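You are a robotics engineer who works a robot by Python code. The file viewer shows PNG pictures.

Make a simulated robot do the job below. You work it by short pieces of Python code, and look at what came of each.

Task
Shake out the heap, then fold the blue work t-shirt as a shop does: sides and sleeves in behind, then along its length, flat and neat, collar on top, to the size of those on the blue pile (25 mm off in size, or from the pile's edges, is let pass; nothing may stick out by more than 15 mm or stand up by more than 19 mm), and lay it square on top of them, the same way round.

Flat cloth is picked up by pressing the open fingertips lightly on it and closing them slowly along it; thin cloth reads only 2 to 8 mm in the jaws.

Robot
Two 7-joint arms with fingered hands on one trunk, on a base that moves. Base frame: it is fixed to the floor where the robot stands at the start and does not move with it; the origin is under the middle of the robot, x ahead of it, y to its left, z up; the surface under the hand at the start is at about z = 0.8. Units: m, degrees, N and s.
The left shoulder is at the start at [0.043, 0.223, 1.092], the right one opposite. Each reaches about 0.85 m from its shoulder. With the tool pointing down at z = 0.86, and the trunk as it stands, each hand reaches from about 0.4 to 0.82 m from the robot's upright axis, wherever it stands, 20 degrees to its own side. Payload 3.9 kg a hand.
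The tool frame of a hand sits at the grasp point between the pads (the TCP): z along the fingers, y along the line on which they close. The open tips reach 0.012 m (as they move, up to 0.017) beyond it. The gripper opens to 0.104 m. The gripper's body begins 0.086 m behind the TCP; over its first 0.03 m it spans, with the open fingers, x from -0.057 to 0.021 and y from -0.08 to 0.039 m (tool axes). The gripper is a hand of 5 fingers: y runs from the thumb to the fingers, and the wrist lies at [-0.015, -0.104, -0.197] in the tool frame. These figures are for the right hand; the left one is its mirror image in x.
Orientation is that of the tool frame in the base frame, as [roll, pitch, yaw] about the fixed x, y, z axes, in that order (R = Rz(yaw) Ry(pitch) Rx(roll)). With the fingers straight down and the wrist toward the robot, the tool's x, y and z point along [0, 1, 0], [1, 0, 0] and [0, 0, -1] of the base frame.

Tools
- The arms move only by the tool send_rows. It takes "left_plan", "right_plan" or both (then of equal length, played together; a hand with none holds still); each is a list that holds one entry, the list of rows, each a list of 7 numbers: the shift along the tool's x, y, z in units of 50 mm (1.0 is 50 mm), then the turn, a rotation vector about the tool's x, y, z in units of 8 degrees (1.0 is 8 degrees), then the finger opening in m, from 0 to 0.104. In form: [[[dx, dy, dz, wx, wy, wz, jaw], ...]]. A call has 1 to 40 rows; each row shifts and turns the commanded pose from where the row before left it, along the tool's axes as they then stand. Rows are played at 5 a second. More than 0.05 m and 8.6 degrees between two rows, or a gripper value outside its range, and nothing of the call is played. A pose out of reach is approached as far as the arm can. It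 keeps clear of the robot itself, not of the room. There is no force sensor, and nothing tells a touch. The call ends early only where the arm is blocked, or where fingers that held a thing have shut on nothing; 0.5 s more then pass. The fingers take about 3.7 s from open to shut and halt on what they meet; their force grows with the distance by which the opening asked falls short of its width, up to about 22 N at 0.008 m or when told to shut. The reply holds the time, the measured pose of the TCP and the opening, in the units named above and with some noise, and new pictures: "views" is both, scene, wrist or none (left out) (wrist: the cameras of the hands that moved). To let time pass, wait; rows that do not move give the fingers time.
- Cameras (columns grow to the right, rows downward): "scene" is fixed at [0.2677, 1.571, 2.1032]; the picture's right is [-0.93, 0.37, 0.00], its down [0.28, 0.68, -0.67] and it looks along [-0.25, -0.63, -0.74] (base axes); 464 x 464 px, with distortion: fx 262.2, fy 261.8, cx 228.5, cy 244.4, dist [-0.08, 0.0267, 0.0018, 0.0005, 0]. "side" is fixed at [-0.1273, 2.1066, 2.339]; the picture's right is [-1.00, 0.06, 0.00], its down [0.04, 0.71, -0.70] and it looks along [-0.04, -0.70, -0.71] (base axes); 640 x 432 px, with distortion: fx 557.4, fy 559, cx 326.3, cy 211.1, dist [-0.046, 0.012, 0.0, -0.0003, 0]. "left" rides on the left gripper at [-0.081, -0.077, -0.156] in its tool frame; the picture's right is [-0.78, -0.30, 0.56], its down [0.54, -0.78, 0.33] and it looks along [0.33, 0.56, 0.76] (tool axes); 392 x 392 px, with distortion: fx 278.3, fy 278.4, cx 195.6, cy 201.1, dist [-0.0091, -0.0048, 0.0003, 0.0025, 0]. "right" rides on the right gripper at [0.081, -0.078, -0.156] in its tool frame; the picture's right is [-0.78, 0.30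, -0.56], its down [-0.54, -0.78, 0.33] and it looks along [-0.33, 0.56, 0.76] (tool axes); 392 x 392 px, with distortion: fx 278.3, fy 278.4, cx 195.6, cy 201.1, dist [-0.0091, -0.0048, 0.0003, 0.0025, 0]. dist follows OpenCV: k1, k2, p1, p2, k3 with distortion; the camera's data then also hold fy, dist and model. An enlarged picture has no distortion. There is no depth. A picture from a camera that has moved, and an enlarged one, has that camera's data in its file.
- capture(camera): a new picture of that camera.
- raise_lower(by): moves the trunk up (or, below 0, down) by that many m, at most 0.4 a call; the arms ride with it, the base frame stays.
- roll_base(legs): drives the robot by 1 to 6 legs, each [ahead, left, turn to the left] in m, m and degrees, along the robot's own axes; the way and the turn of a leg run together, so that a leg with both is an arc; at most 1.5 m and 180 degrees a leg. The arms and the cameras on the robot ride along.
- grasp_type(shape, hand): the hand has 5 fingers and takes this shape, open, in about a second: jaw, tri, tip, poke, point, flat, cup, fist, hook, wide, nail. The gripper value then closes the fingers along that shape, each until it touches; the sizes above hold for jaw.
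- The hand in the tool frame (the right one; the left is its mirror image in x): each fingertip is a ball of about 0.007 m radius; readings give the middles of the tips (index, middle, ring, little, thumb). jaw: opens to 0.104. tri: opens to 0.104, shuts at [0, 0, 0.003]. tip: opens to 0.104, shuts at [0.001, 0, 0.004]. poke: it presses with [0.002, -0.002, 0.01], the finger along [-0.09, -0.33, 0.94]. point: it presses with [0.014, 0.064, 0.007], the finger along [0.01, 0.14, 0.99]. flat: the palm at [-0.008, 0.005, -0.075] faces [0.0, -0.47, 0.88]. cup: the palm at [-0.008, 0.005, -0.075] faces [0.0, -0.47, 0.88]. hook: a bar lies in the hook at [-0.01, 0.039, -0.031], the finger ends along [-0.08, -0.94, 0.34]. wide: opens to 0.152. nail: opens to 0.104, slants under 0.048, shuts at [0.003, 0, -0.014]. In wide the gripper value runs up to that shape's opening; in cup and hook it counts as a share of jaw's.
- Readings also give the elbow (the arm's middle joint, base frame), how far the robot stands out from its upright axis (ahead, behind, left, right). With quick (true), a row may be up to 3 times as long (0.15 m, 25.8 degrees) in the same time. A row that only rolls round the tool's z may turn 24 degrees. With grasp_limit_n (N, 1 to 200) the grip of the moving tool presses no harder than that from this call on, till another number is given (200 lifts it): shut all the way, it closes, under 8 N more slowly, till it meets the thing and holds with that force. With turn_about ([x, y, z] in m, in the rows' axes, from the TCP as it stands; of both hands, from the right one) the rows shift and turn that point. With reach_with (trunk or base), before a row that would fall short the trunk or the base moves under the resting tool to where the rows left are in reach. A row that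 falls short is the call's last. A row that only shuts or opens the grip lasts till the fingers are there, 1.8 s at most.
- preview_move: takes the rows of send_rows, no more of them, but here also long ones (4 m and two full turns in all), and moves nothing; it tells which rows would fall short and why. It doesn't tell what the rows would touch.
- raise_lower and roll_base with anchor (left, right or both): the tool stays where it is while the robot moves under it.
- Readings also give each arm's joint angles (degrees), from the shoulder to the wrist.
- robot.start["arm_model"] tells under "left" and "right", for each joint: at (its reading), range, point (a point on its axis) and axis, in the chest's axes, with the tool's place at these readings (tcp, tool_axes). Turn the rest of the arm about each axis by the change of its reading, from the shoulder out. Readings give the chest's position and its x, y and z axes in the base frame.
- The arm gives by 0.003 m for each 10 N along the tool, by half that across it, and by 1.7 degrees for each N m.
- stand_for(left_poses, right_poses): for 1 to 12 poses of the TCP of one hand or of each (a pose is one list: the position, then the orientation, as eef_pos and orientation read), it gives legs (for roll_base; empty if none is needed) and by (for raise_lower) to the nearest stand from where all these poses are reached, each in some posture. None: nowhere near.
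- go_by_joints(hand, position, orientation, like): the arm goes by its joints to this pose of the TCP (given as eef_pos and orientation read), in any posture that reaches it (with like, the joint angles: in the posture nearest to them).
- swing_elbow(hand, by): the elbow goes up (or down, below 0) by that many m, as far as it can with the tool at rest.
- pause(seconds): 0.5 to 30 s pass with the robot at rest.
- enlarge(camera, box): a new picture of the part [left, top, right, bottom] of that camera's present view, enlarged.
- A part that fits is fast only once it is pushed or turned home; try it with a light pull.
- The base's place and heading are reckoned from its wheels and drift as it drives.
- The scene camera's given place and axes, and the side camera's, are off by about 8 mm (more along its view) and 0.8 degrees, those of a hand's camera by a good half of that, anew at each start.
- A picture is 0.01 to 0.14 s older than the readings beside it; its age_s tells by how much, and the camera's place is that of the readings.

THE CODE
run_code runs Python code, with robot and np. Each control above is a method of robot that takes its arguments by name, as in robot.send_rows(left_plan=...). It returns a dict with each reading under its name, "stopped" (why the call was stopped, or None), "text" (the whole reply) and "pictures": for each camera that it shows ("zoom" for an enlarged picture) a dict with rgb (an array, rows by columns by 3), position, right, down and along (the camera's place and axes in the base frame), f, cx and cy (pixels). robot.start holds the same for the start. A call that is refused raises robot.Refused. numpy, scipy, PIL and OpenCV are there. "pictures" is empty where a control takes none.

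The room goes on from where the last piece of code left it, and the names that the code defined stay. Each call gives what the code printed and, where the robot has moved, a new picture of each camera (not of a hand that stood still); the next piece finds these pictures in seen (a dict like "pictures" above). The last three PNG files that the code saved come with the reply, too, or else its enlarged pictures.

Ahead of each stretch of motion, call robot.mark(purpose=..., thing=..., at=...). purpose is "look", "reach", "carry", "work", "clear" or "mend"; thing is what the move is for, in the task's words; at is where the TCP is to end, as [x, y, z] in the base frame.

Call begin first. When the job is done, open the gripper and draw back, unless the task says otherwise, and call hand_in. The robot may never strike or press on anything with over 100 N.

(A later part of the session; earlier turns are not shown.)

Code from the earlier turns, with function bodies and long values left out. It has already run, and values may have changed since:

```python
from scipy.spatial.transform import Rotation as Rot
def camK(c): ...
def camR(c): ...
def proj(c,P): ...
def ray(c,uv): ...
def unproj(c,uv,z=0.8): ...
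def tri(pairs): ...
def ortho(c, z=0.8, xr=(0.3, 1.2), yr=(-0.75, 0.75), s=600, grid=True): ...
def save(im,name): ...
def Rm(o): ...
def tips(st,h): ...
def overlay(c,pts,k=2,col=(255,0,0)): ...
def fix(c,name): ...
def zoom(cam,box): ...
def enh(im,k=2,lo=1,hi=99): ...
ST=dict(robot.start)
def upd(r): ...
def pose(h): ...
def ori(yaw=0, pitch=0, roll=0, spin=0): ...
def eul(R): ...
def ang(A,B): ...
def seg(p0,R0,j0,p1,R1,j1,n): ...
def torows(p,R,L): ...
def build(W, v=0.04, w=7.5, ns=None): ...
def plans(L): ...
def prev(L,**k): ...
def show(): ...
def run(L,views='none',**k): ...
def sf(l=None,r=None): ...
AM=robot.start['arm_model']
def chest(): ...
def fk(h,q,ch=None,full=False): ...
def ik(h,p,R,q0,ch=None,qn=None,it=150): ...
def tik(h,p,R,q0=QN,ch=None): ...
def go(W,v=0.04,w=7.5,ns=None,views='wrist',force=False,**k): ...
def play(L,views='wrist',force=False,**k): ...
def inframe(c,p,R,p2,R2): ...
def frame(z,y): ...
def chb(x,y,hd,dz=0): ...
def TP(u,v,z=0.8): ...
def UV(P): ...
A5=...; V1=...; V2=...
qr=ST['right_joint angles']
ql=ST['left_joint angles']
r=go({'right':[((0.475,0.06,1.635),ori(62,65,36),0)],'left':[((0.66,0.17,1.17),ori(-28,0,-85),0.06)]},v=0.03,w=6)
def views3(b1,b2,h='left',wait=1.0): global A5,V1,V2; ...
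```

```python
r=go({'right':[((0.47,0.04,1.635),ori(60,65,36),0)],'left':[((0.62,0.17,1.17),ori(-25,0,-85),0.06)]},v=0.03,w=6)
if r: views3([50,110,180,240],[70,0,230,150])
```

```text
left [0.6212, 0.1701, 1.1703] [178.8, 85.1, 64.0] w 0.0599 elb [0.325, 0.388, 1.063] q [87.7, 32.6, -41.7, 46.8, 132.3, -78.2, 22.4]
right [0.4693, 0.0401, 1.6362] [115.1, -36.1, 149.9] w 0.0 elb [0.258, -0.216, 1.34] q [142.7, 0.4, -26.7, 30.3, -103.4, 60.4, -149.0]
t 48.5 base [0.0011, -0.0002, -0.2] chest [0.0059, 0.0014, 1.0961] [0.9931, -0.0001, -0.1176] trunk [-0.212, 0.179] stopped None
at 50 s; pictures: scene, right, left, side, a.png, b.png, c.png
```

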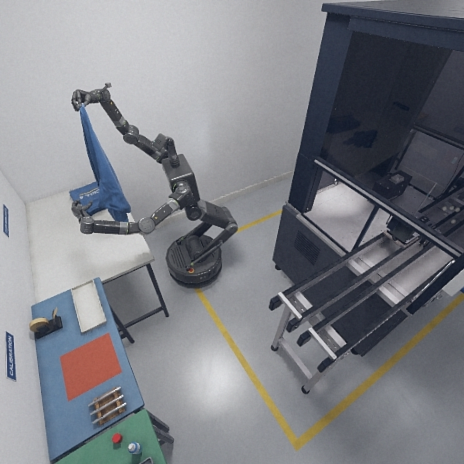

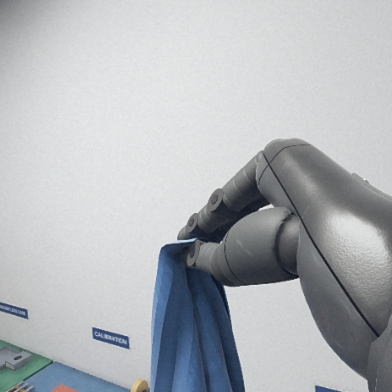

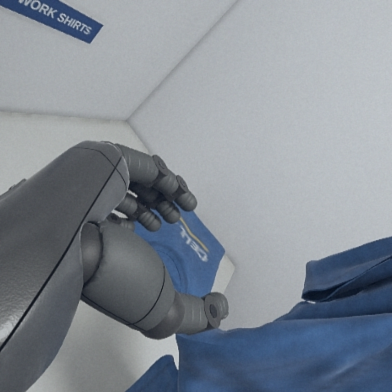

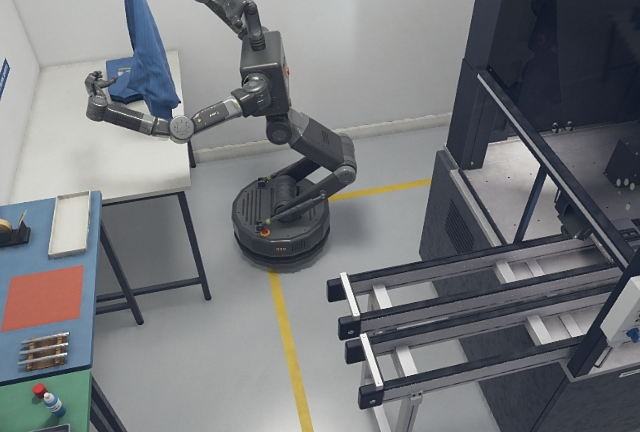

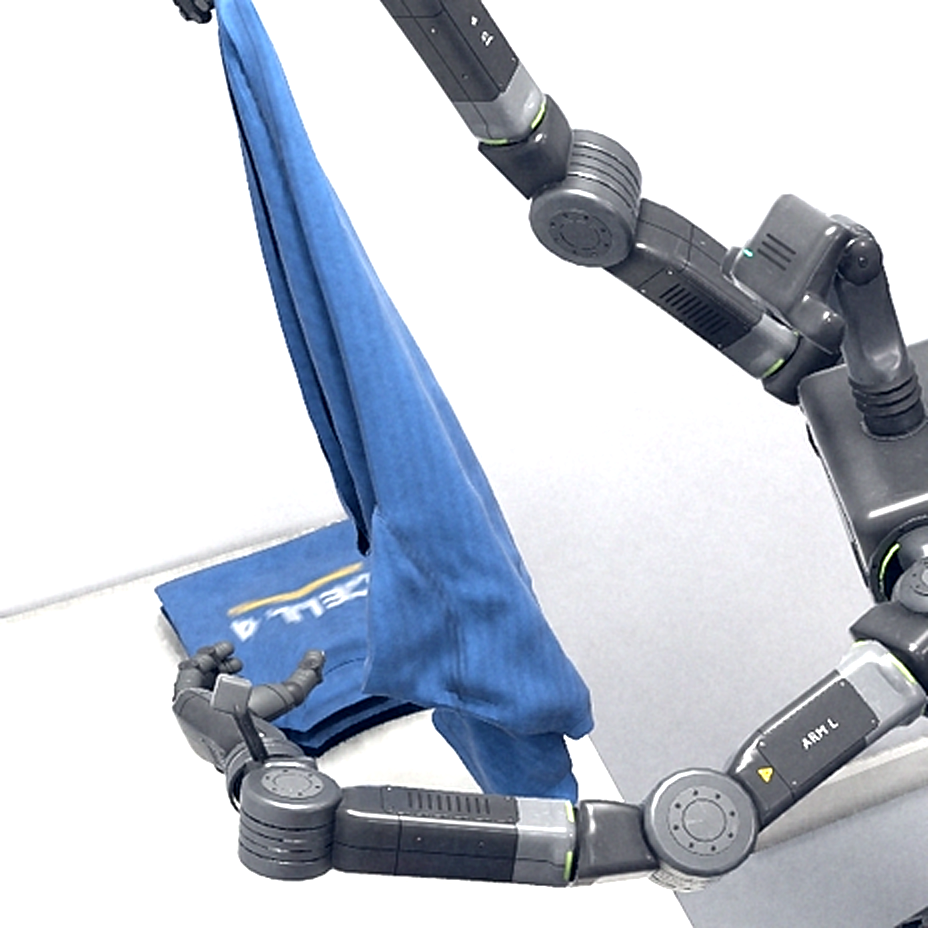

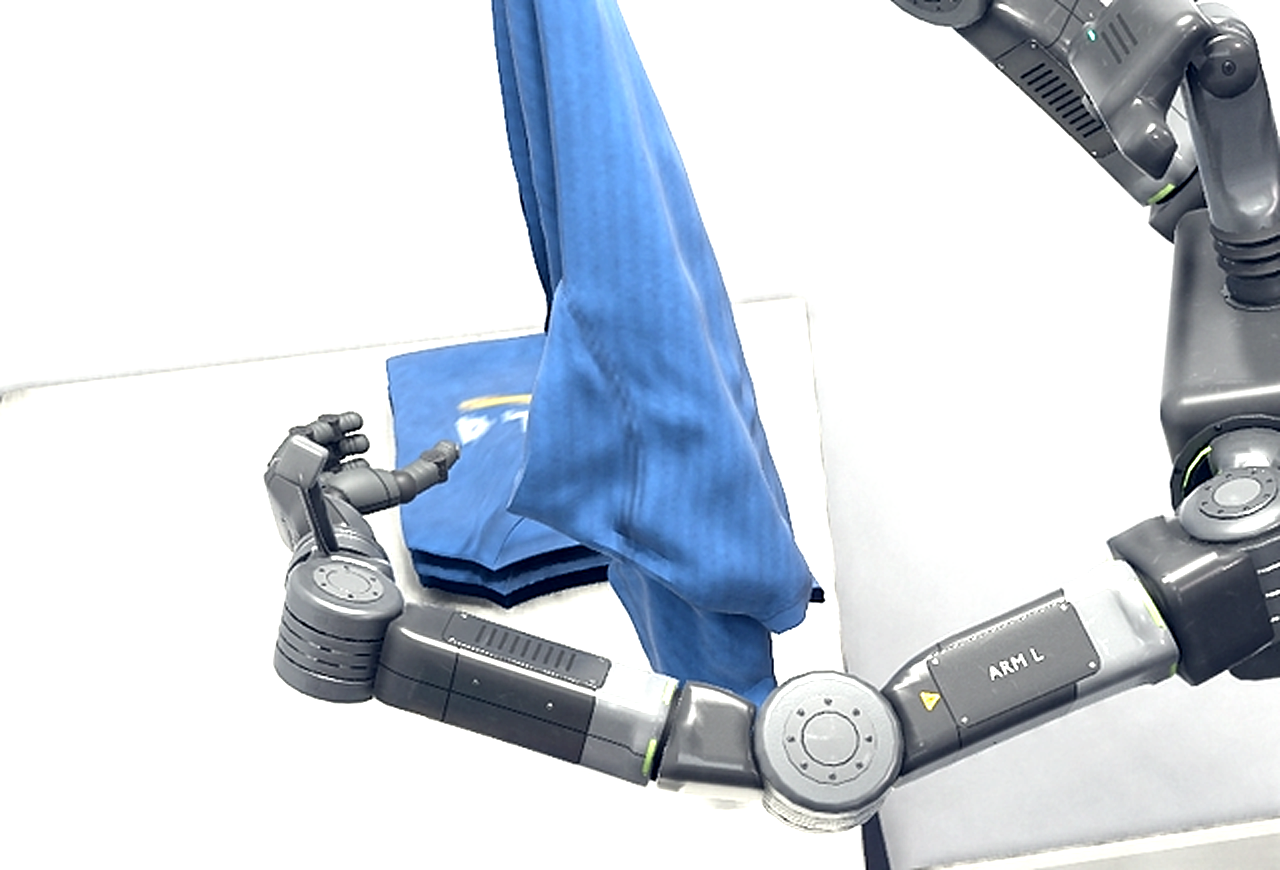

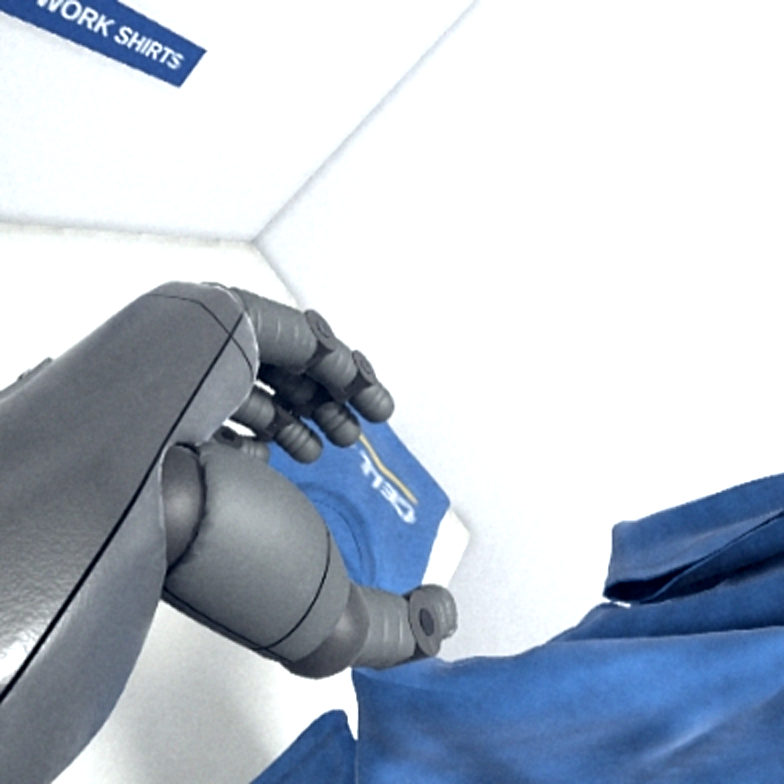

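```python
G=pose('right')[0]
H17=zoom('left',[270,220,392,342]); V3=zoom('scene',[85,165,115,195])
for k,pp in[('c2',[(A5,(303,298.5)),(V1,(182.5,277.5))]),('sleeve tip',[(A5,(176,334)),(V1,(181,346)),(V2,(254,256))]),('armpit',[(V1,(188,253)),(V2,(282,140))]),('collar',[(V1,(288,370)),(V2,(388,316))])]:
    P,e=tri(pp); print(k,P.round(3),e,np.linalg.norm(P-G).round(3))
save(enh(H17['rgb']),'a.png'); save(enh(V3['rgb']),'b.png')
```

```text
c2 [0.534 0.061 1.18 ] [array([-0. ,  0.2]), array([-0.1,  0. ])] 0.461
sleeve tip [0.573 0.133 1.089] [array([ 0.7, -0. ]), array([-0.3,  1. ]), array([ 0.6, -0.5])] 0.565
armpit [0.504 0.095 1.244] [array([-0. ,  0.2]), array([ 0.2, -0.1])] 0.397
collar [0.419 0.091 0.95 ] [array([-0. ,  0.3]), array([ 0.2, -0.2])] 0.689
at 50 s; pictures: a.png, b.png
```

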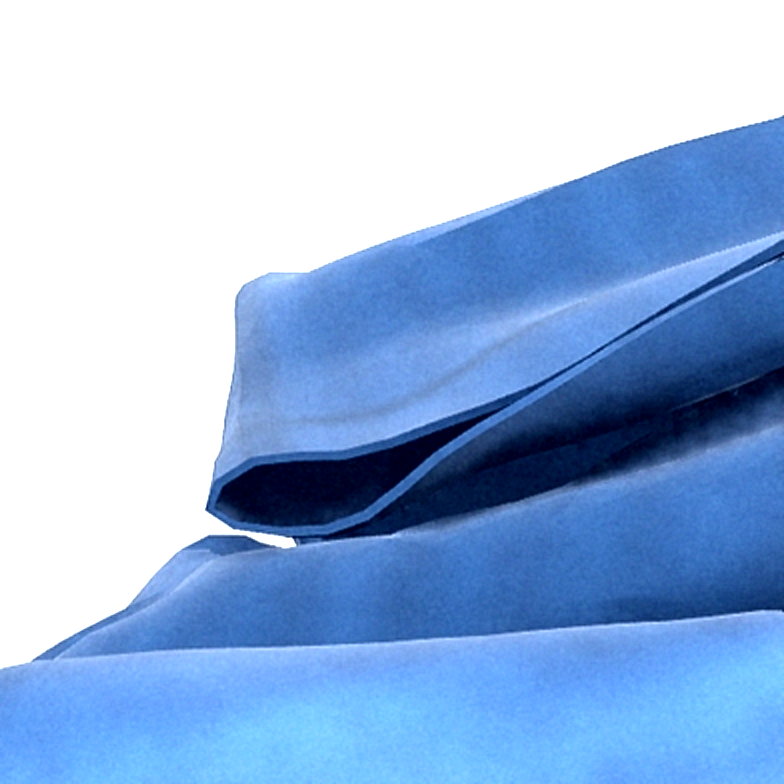

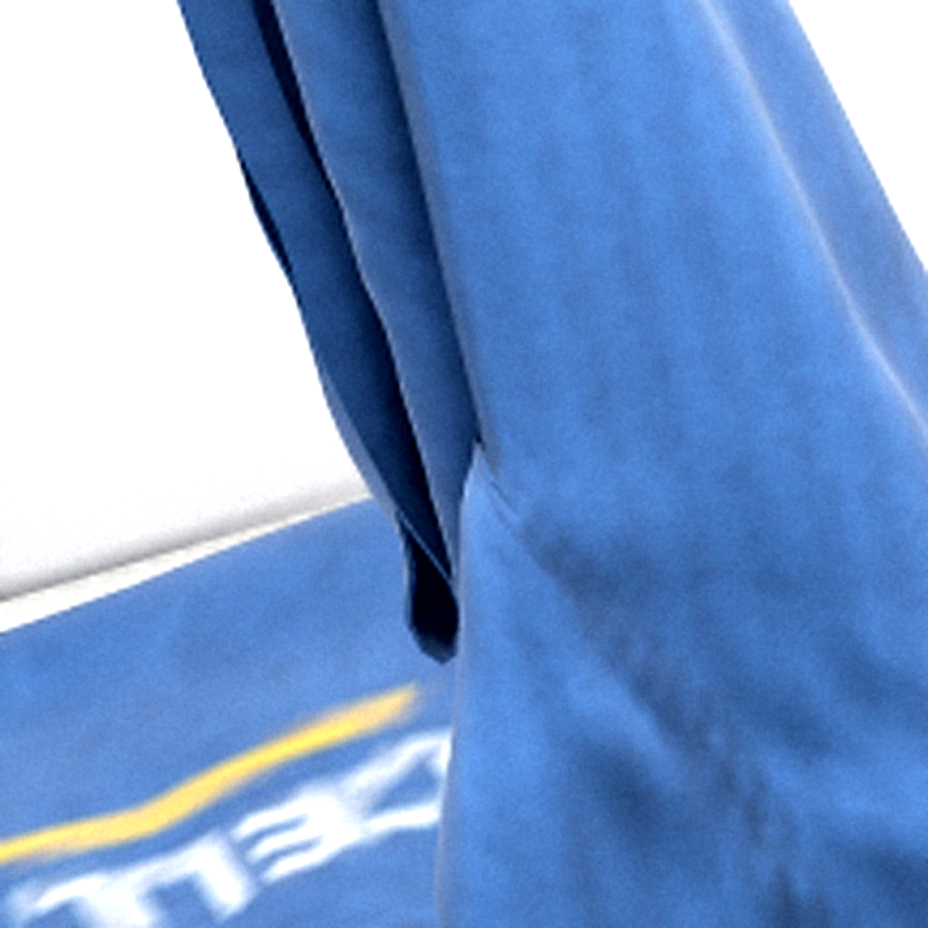

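```python
c2=np.array([0.534,0.061,1.18]); Rl=ori(-22,0,-88); Pg=np.array([0.539,0.044,1.203])
r=go({'left':[(Pg-Rl[:,2]*0.055+Rl[:,1]*0.005,Rl,0.04)]},v=0.025,w=6)
if r:
    upd(robot.pause(seconds=0.5))
    H18=zoom('left',[140,170,320,350]); V3=zoom('scene',[75,160,125,210])
    save(overlay(H18,[c2,Pg]),'a.png'); save(overlay(V3,[c2,Pg]),'b.png')
```

```text
left [0.5643, 0.0923, 1.205] [177.1, 88.1, 64.8] w 0.041 elb [0.302, 0.418, 1.042] q [82.4, 38.9, -43.9, 77.6, 130.6, -56.2, 40.3]
right [0.47, 0.0394, 1.6356] [115.2, -36.2, 149.7] w 0.0 elb [0.259, -0.217, 1.34] q [142.3, 0.6, -26.8, 30.9, -103.6, 60.4, -148.7]
t 52.4 base [0.0011, -0.0002, -0.2] chest [0.0056, 0.0012, 1.0967] [0.9932, -0.0001, -0.1168] trunk [-0.212, 0.179] stopped None
at 53 s; pictures: scene, left, side, a.png, b.png
```

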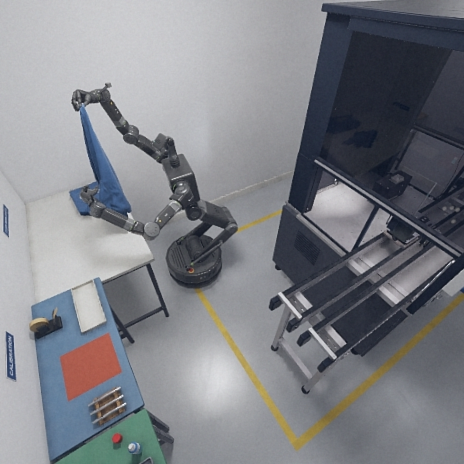

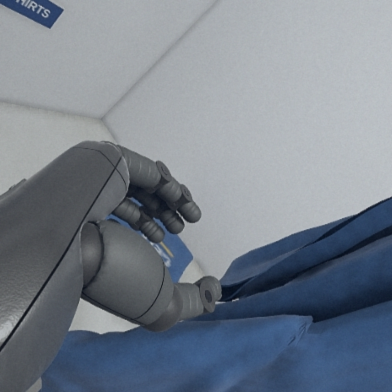

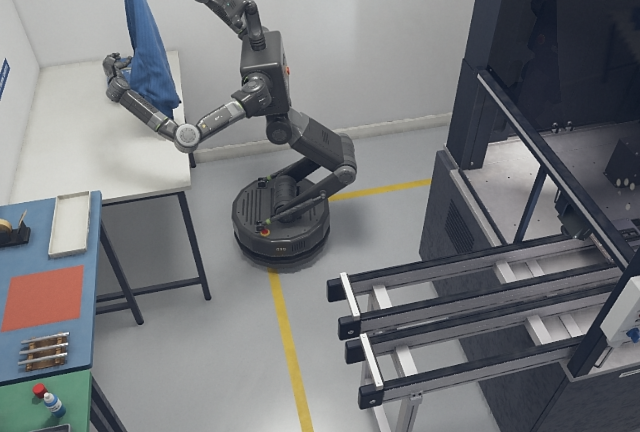

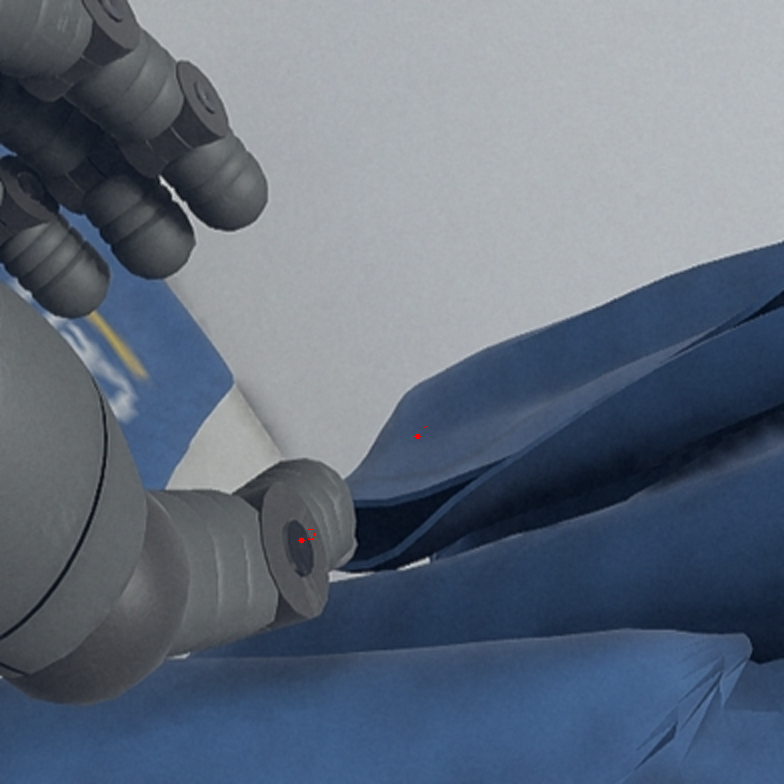

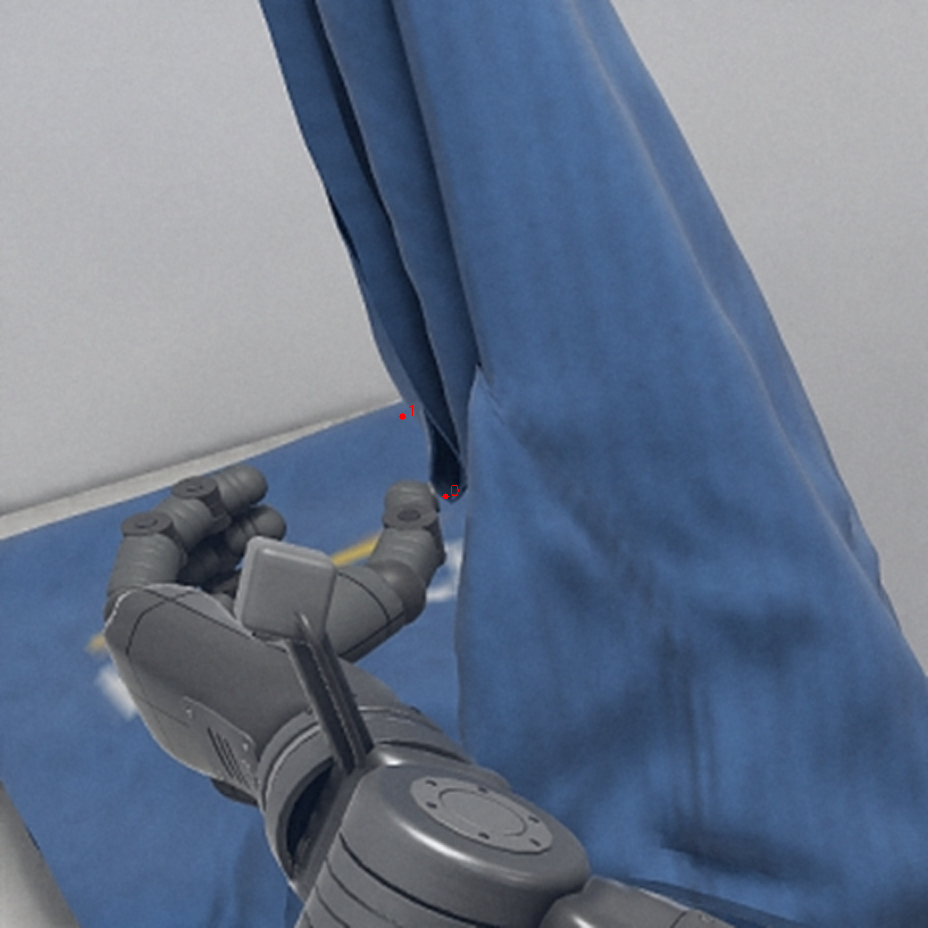

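```python
Rl=ori(-25,0,-88)
r=go({'left':[((0.553,0.080,1.203),Rl,0.045),((0.539,0.071,1.203),Rl,0.045),((0.532,0.043,1.203),Rl,0.045)]},v=0.012,w=6)
if r:
    H18=zoom('left',[130,150,310,330]); V3=zoom('scene',[75,160,125,210])
    save(enh(H18['rgb']),'a.png'); save(enh(V3['rgb']),'b.png')
```

```text
left [0.5315, 0.0429, 1.2034] [177.5, 87.8, 62.5] w 0.0449 elb [0.305, 0.414, 1.041] q [82.5, 38.1, -47.2, 86.0, 129.1, -50.1, 44.8]
right [0.4699, 0.039, 1.6356] [115.2, -36.2, 149.7] w 0.0 elb [0.259, -0.217, 1.34] q [142.4, 0.5, -26.7, 30.7, -103.5, 60.4, -148.9]
t 54.8 base [0.0011, -0.0002, -0.2] chest [0.0056, 0.0009, 1.0964] [0.9931, -0.0001, -0.1171] trunk [-0.212, 0.179] stopped None
at 55 s; pictures: scene, left, side, a.png, b.png
```

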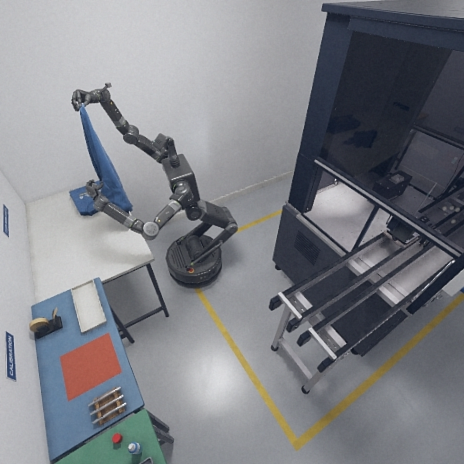

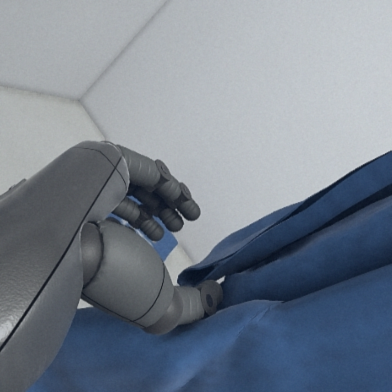

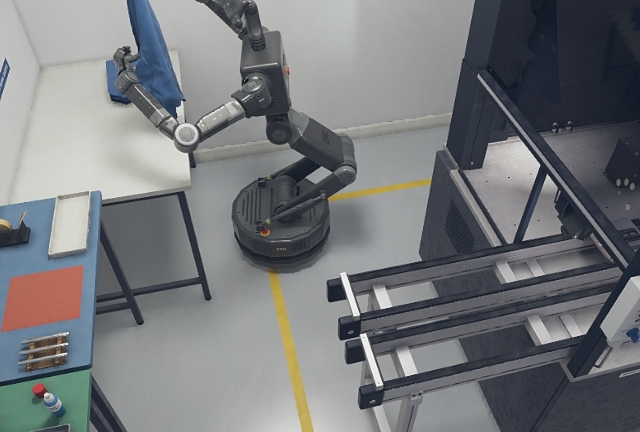

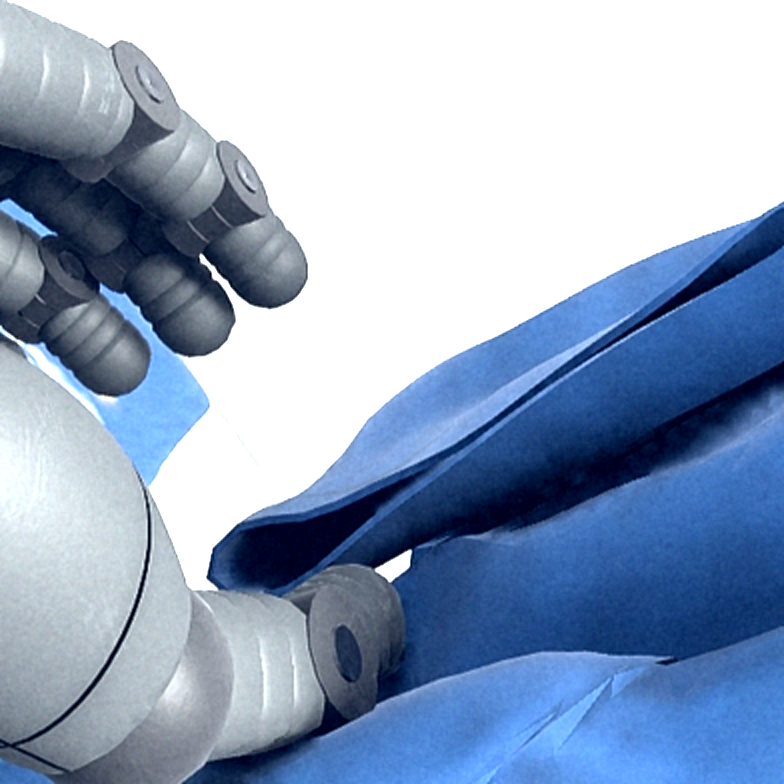

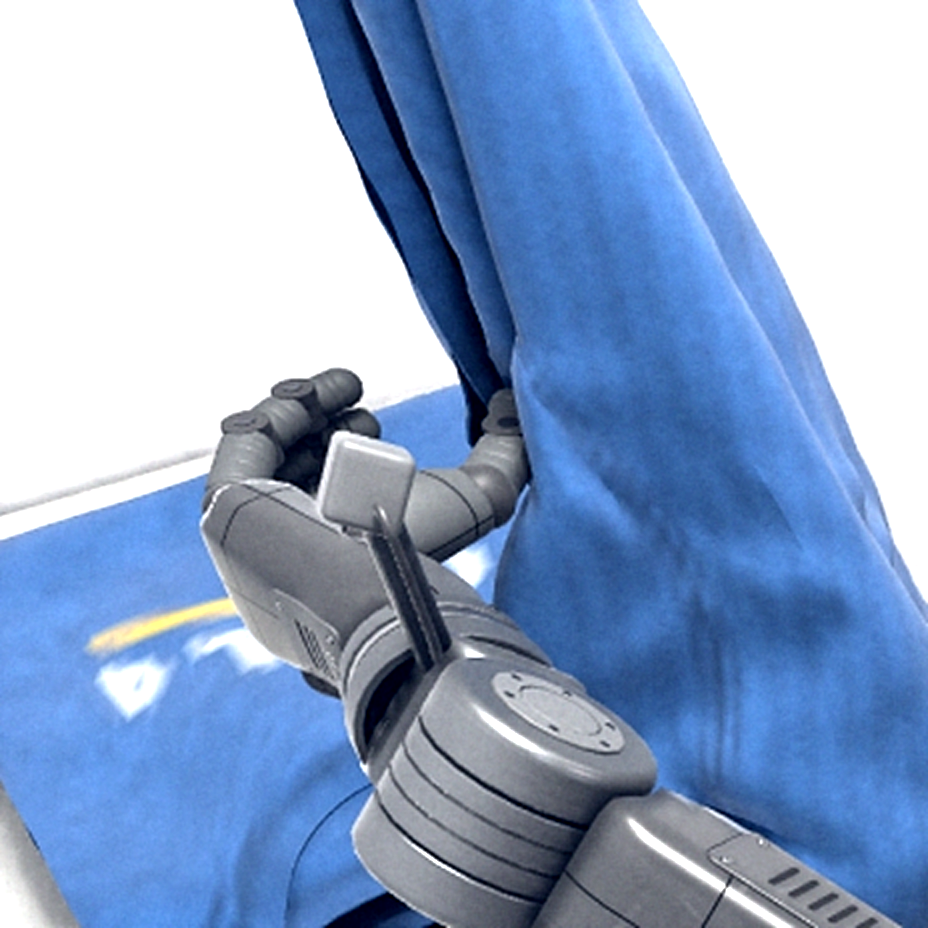

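```python
H18=zoom('left',[130,150,310,330]); V3=zoom('scene',[85,170,110,195])
p,R=pose('left')
for z in(1.175,1.18,1.185,1.19):
    P=unproj(H18,[(105,289)],z)[0]; print(z,P.round(3),((P-p)@R).round(3))
save(enh(H18['rgb']),'a.png'); save(overlay(V3,[unproj(H18,[(105,289)],z)[0] for z in(1.175,1.18,1.185,1.19)]),'b.png')
```

```text
1.175 [0.52  0.039 1.175] [ 0.028 -0.009  0.01 ]
1.18 [0.52  0.047 1.18 ] [ 0.023 -0.012  0.002]
1.185 [0.521 0.054 1.185] [ 0.019 -0.015 -0.005]
1.19 [0.521 0.062 1.19 ] [ 0.014 -0.018 -0.012]
at 57 s; pictures: a.png, b.png
```

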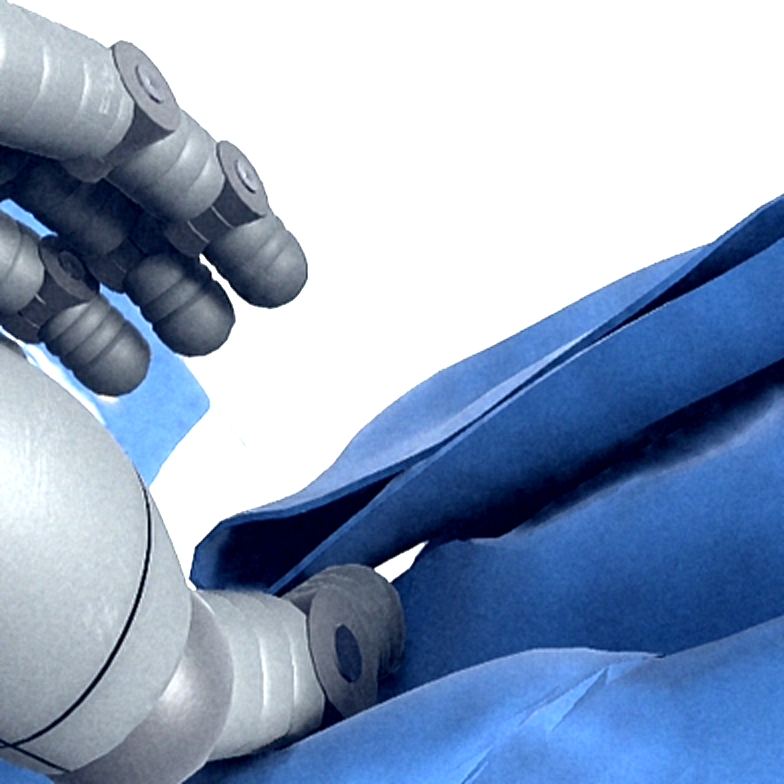

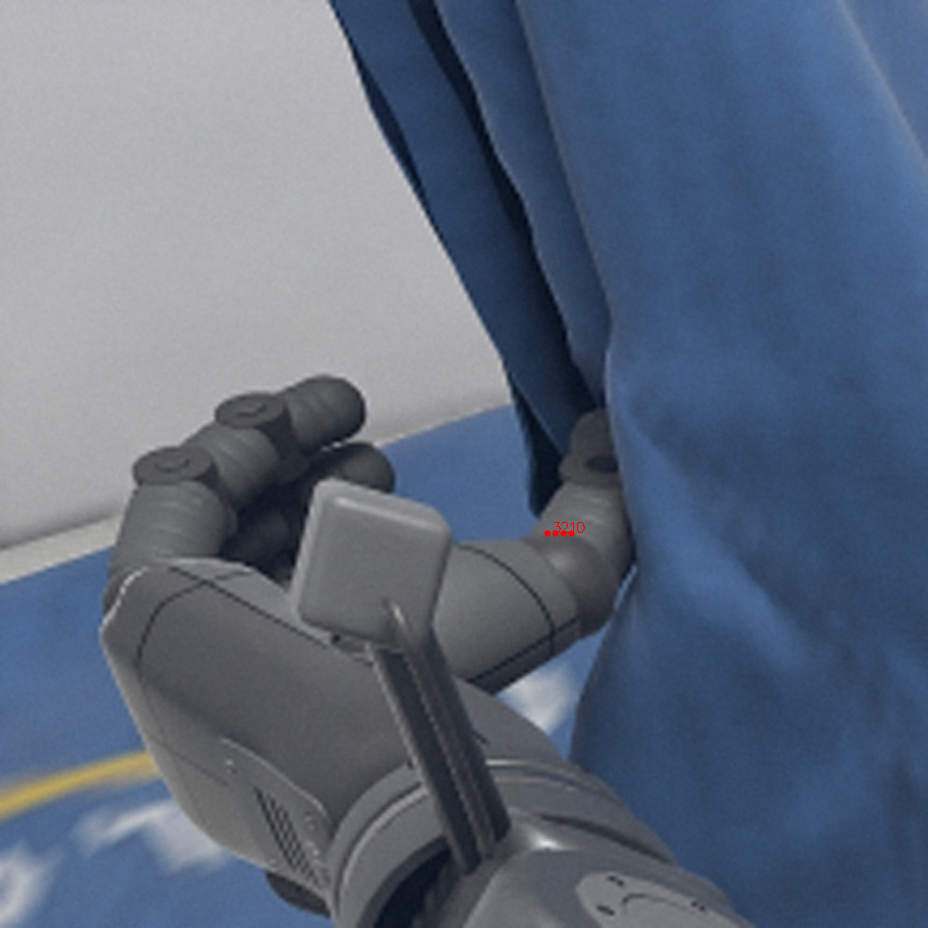

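```python
r=go({'left':[((0.531,0.020,1.203),ori(-22,0,-88),0.03),(None,None,0.0),(None,None,0.0)]},v=0.008,ns=[3,1,2])
print(ST['left_fingertips'])
H18=zoom('left',[110,150,290,330]); V3=zoom('scene',[75,160,125,210])
save(enh(H18['rgb']),'a.png'); save(enh(V3['rgb']),'b.png')
```

```text
left [0.5313, 0.0201, 1.2026] [-180.0, 88.0, 68.0] w 0.0 elb [0.308, 0.411, 1.043] q [83.4, 37.7, -49.9, 89.7, 124.5, -43.7, 50.0]
right [0.47, 0.0391, 1.6356] [115.2, -36.2, 149.7] w 0.0 elb [0.259, -0.217, 1.34] q [142.4, 0.5, -26.7, 30.7, -103.5, 60.4, -148.9]
t 61.0 base [0.0011, -0.0002, -0.2] chest [0.0056, 0.0009, 1.0964] [0.9931, -0.0001, -0.1171] trunk [-0.212, 0.179] stopped None
[[-0.0068, 0.007, 0.0046], [0.0088, 0.0021, 0.005], [0.0273, 0.0003, -0.0005], [0.043, 0.0023, -0.012], [-0.0011, -0.0075, 0.0043]]
at 61 s; pictures: scene, left, side, a.png, b.png
```

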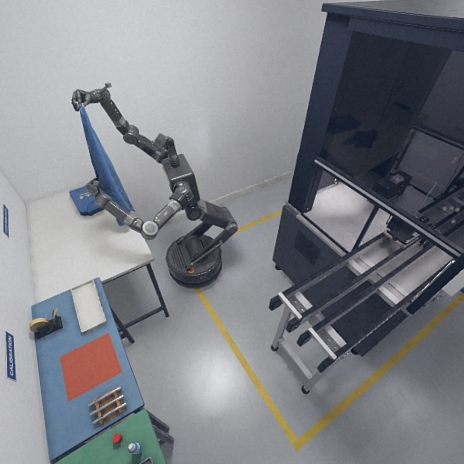

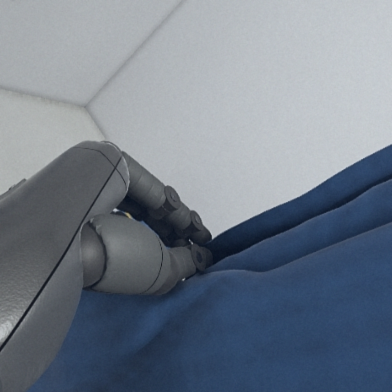

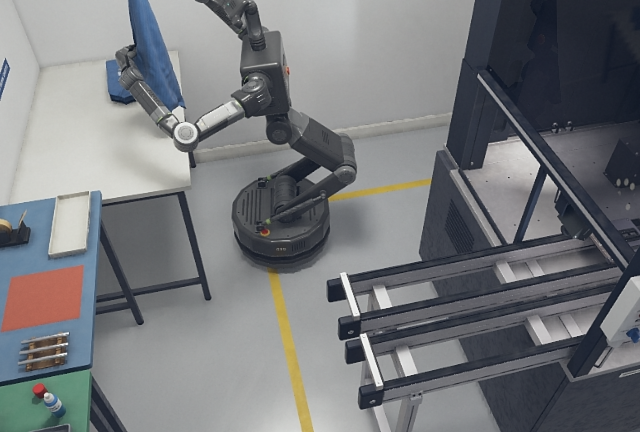

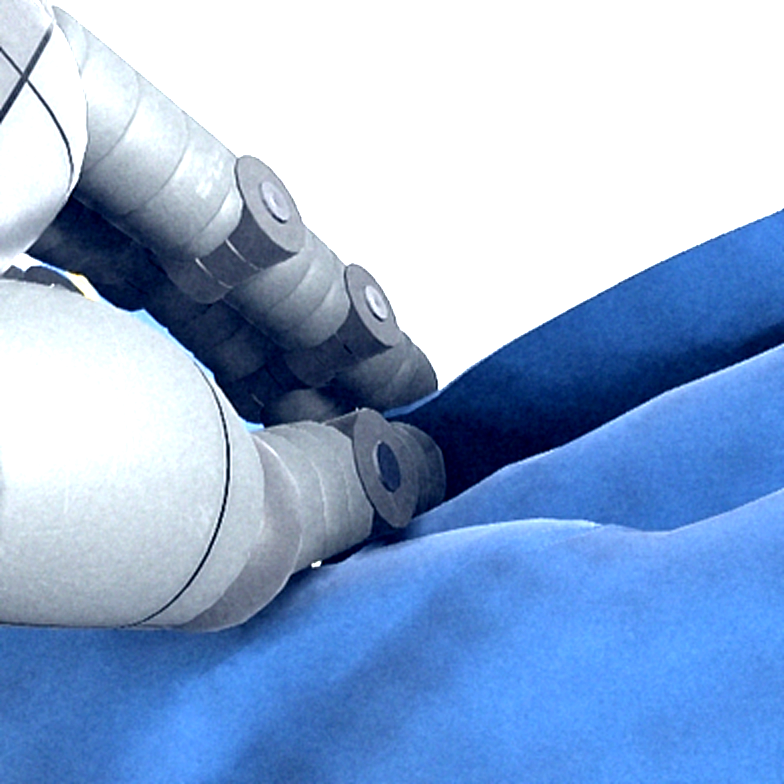

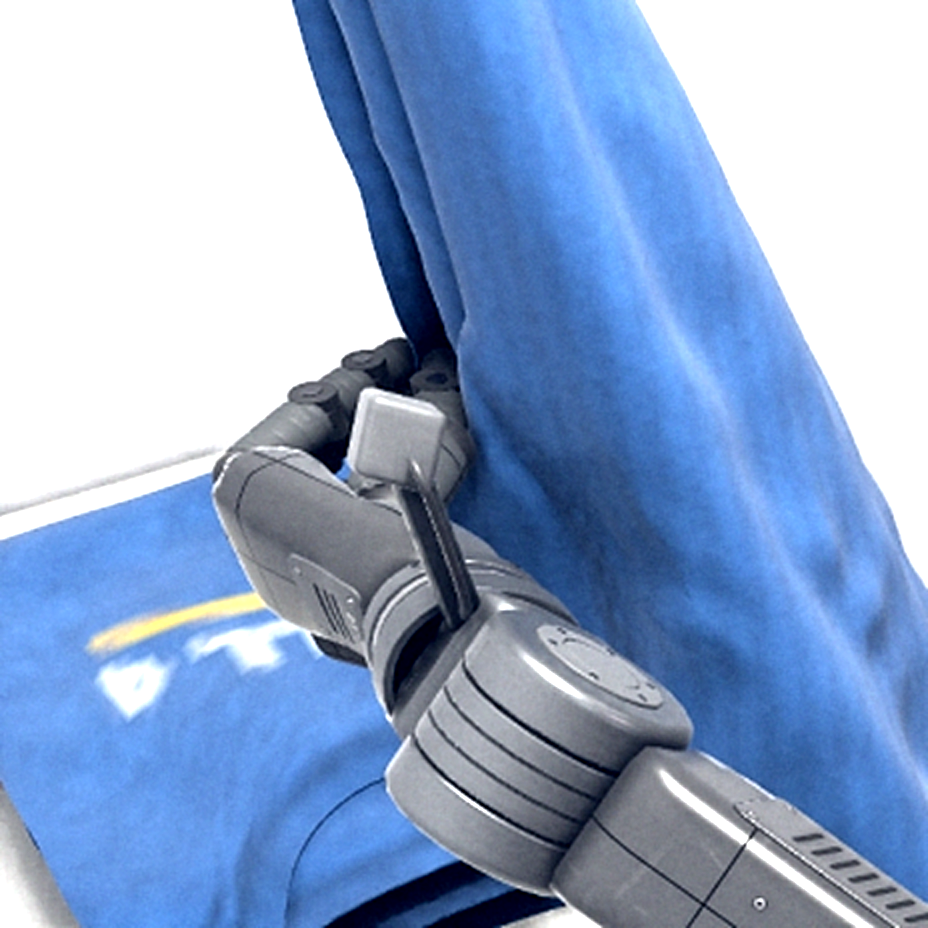

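```python
robot.mark(purpose='work',thing='blue work t-shirt (spread it by the hem corners)',at=[0.56,0.21,1.56])
W={'left':[((0.575,0.085,1.26),ori(-22,15,-75),0),((0.58,0.175,1.40),ori(-20,40,-55),0),((0.56,0.207,1.56),ori(-20,60,-40),0)],
   'right':[((0.49,-0.01,1.64),ori(55,65,38),0),((0.53,-0.12,1.62),ori(45,62,40),0),((0.56,-0.207,1.56),ori(35,60,40),0)]}
L=build(W,v=0.03,w=6); print([round(np.linalg.norm(a[0]-b[0]),3) for a,b in zip(L['left'],L['right'])])
r=play(L)
if r: views3([30,90,170,240],[50,0,230,150],'left')
```

```text
[np.float64(0.425), np.float64(0.415), np.float64(0.407), np.float64(0.401), np.float64(0.384), np.float64(0.372), np.float64(0.364), np.float64(0.361), np.float64(0.364), np.float64(0.371), np.float64(0.367), np.float64(0.367), np.float64(0.372), np.float64(0.382), np.float64(0.396), np.float64(0.414)]
left [0.5599, 0.2069, 1.5592] [120.4, 40.1, 70.6] w 0.0 elb [0.236, 0.394, 1.296] q [141.5, 34.5, -65.9, 60.5, 73.4, -59.0, 58.6]
right [0.5614, -0.2069, 1.5604] [119.7, -39.7, 125.4] w 0.0 elb [0.286, -0.352, 1.271] q [129.7, 24.8, -29.1, 48.0, -110.6, 68.9, -146.4]
t 65.7 base [0.0011, -0.0002, -0.2] chest [0.0054, 0.0002, 1.0961] [0.9931, 0.0, -0.1171] trunk [-0.212, 0.179] stopped None
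at 67 s; pictures: scene, right, left, side, a.png, b.png, c.png
```

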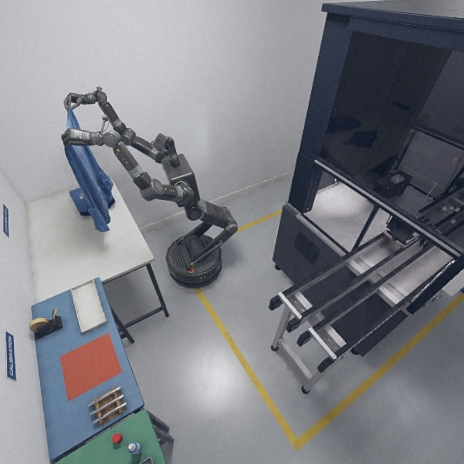

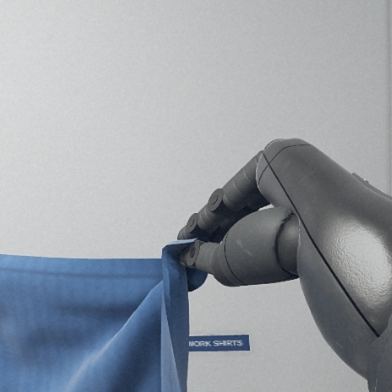

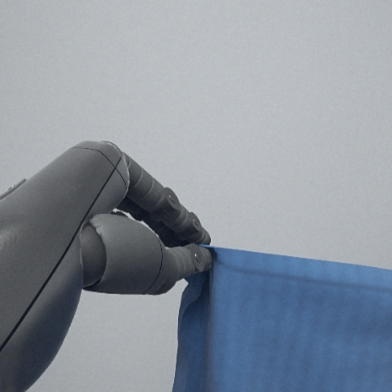

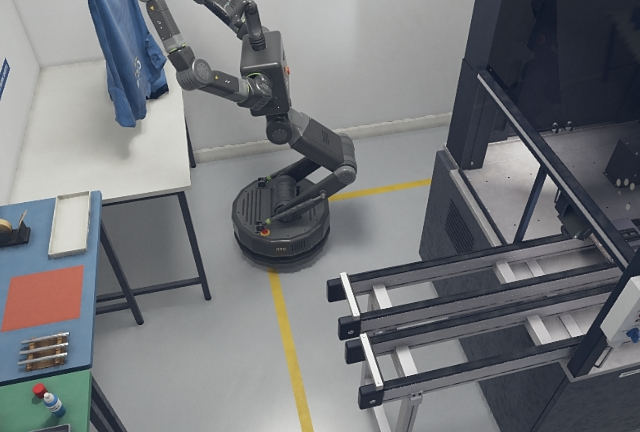

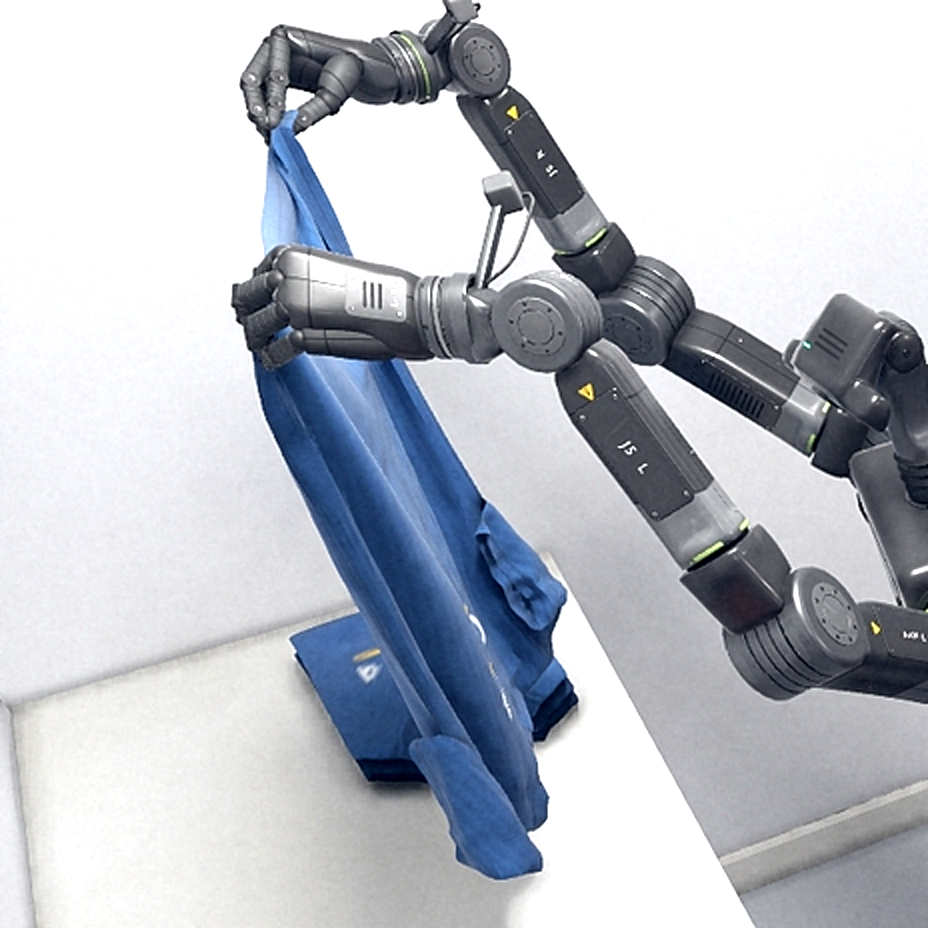

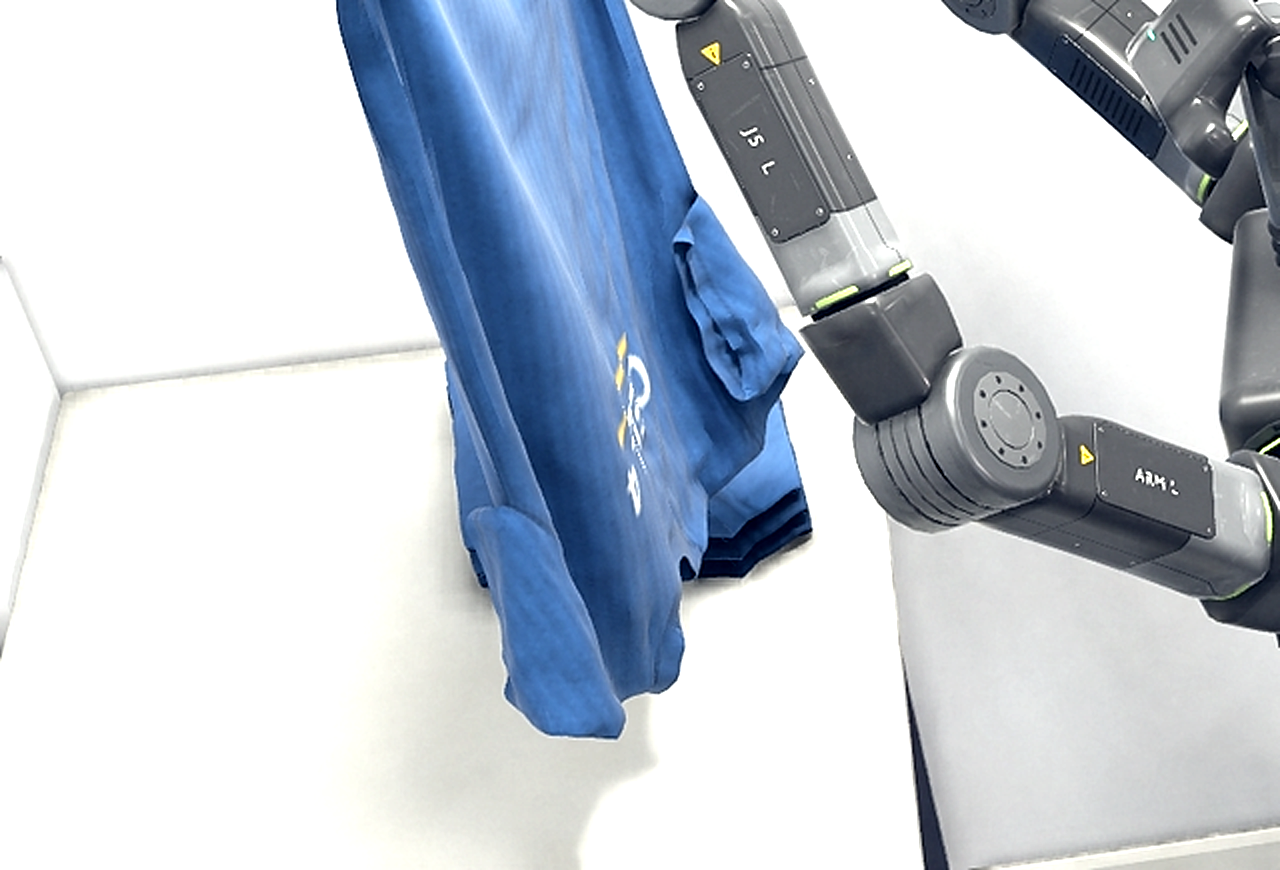

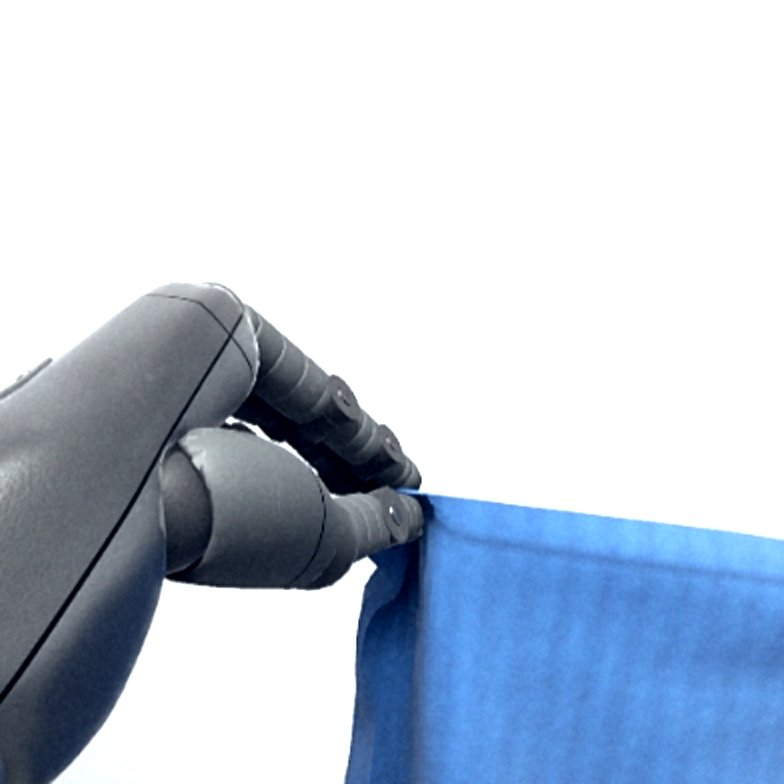

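```python
def frontaz(R):
    # face of the cloth just under the pinch: carry the pinch normal (tool y) along the shortest turn from the cloth's way out to straight down
    d=R@np.array([-0.707,0,0.707]); g=np.array([0,0,-1.]); ax=np.cross(d,g); a=np.arctan2(np.linalg.norm(ax),d@g)
    n=Rot.from_rotvec(ax/np.linalg.norm(ax)*a).apply(R[:,1]); return np.degrees(np.arctan2(n[1],n[0])),np.degrees(a)
print('now',frontaz(pose('right')[1]))
from scipy.optimize import minimize
rg=np.array(AM['right']['range'])
for P in[(0.56,-0.207,1.56),(0.45,-0.2,1.5),(0.6,-0.2,1.2),(0.45,-0.2,0.9)]:
    best=None
    for s in range(6):
        q0=np.array(ST['right_joint angles'])+np.random.randn(7)*np.array([20,20,20,20,20,20,5])
        q0=np.clip(q0,rg[:,0]+5,rg[:,1]-5)
        def f(q):
            p,R=fk('right',q); az,a=frontaz(R); return 3e4*np.sum((p-P)**2)-az*0.1+0.01*max(0,a-100)**2
        o=minimize(f,q0,bounds=list(zip(rg[:,0]+5,rg[:,1]-5)),method='L-BFGS-B',options={'maxiter':150})
        if best is None or o.fun<best.fun: best=o
    p,R,pts,_=fk('right',best.x,full=True); print(P,best.x.round(),p.round(3),np.round(frontaz(R)),R[:,2].round(2),R[:,1].round(2),pts[3].round(2))
H19=zoom('right',[100,190,300,390]); save(enh(H19['rgb']),'a.png')
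H20=zoom('left',[140,200,260,320]); save(enh(H20['rgb']),'b.png')
```

```text
now (np.float64(-7.295535988395874), np.float64(43.86587070442018))
(0.56, -0.207, 1.56) [109.  -9.  11.  26.  -4.  74. -64.] [ 0.56  -0.207  1.559] [180. 106.] [ 0.05 -0.63  0.78] [-0.65  0.57  0.5 ] [ 0.36 -0.17  1.18]
(0.45, -0.2, 1.5) [ 107.  -18.    1.   37.   24.   86. -155.] [ 0.45 -0.2   1.5 ] [180.  92.] [-0.61 -0.79  0.11] [0.01 0.13 0.99] [ 0.35 -0.12  1.17]
(0.6, -0.2, 1.2) [  88.  -15.   -3.    7.   27.  110. -136.] [ 0.601 -0.198  1.201] [180. 111.] [-0.48 -0.8   0.37] [0.31 0.24 0.92] [ 0.36 -0.14  1.06]
(0.45, -0.2, 0.9) [ 128.    7. -142.  131. -127.   85. -167.] [ 0.449 -0.199  0.9  ] [150. 110.] [ 0.67 -0.74 -0.02] [ 0.36  0.34 -0.87] [ 0.33 -0.25  1.25]
at 70 s; pictures: a.png, b.png
```

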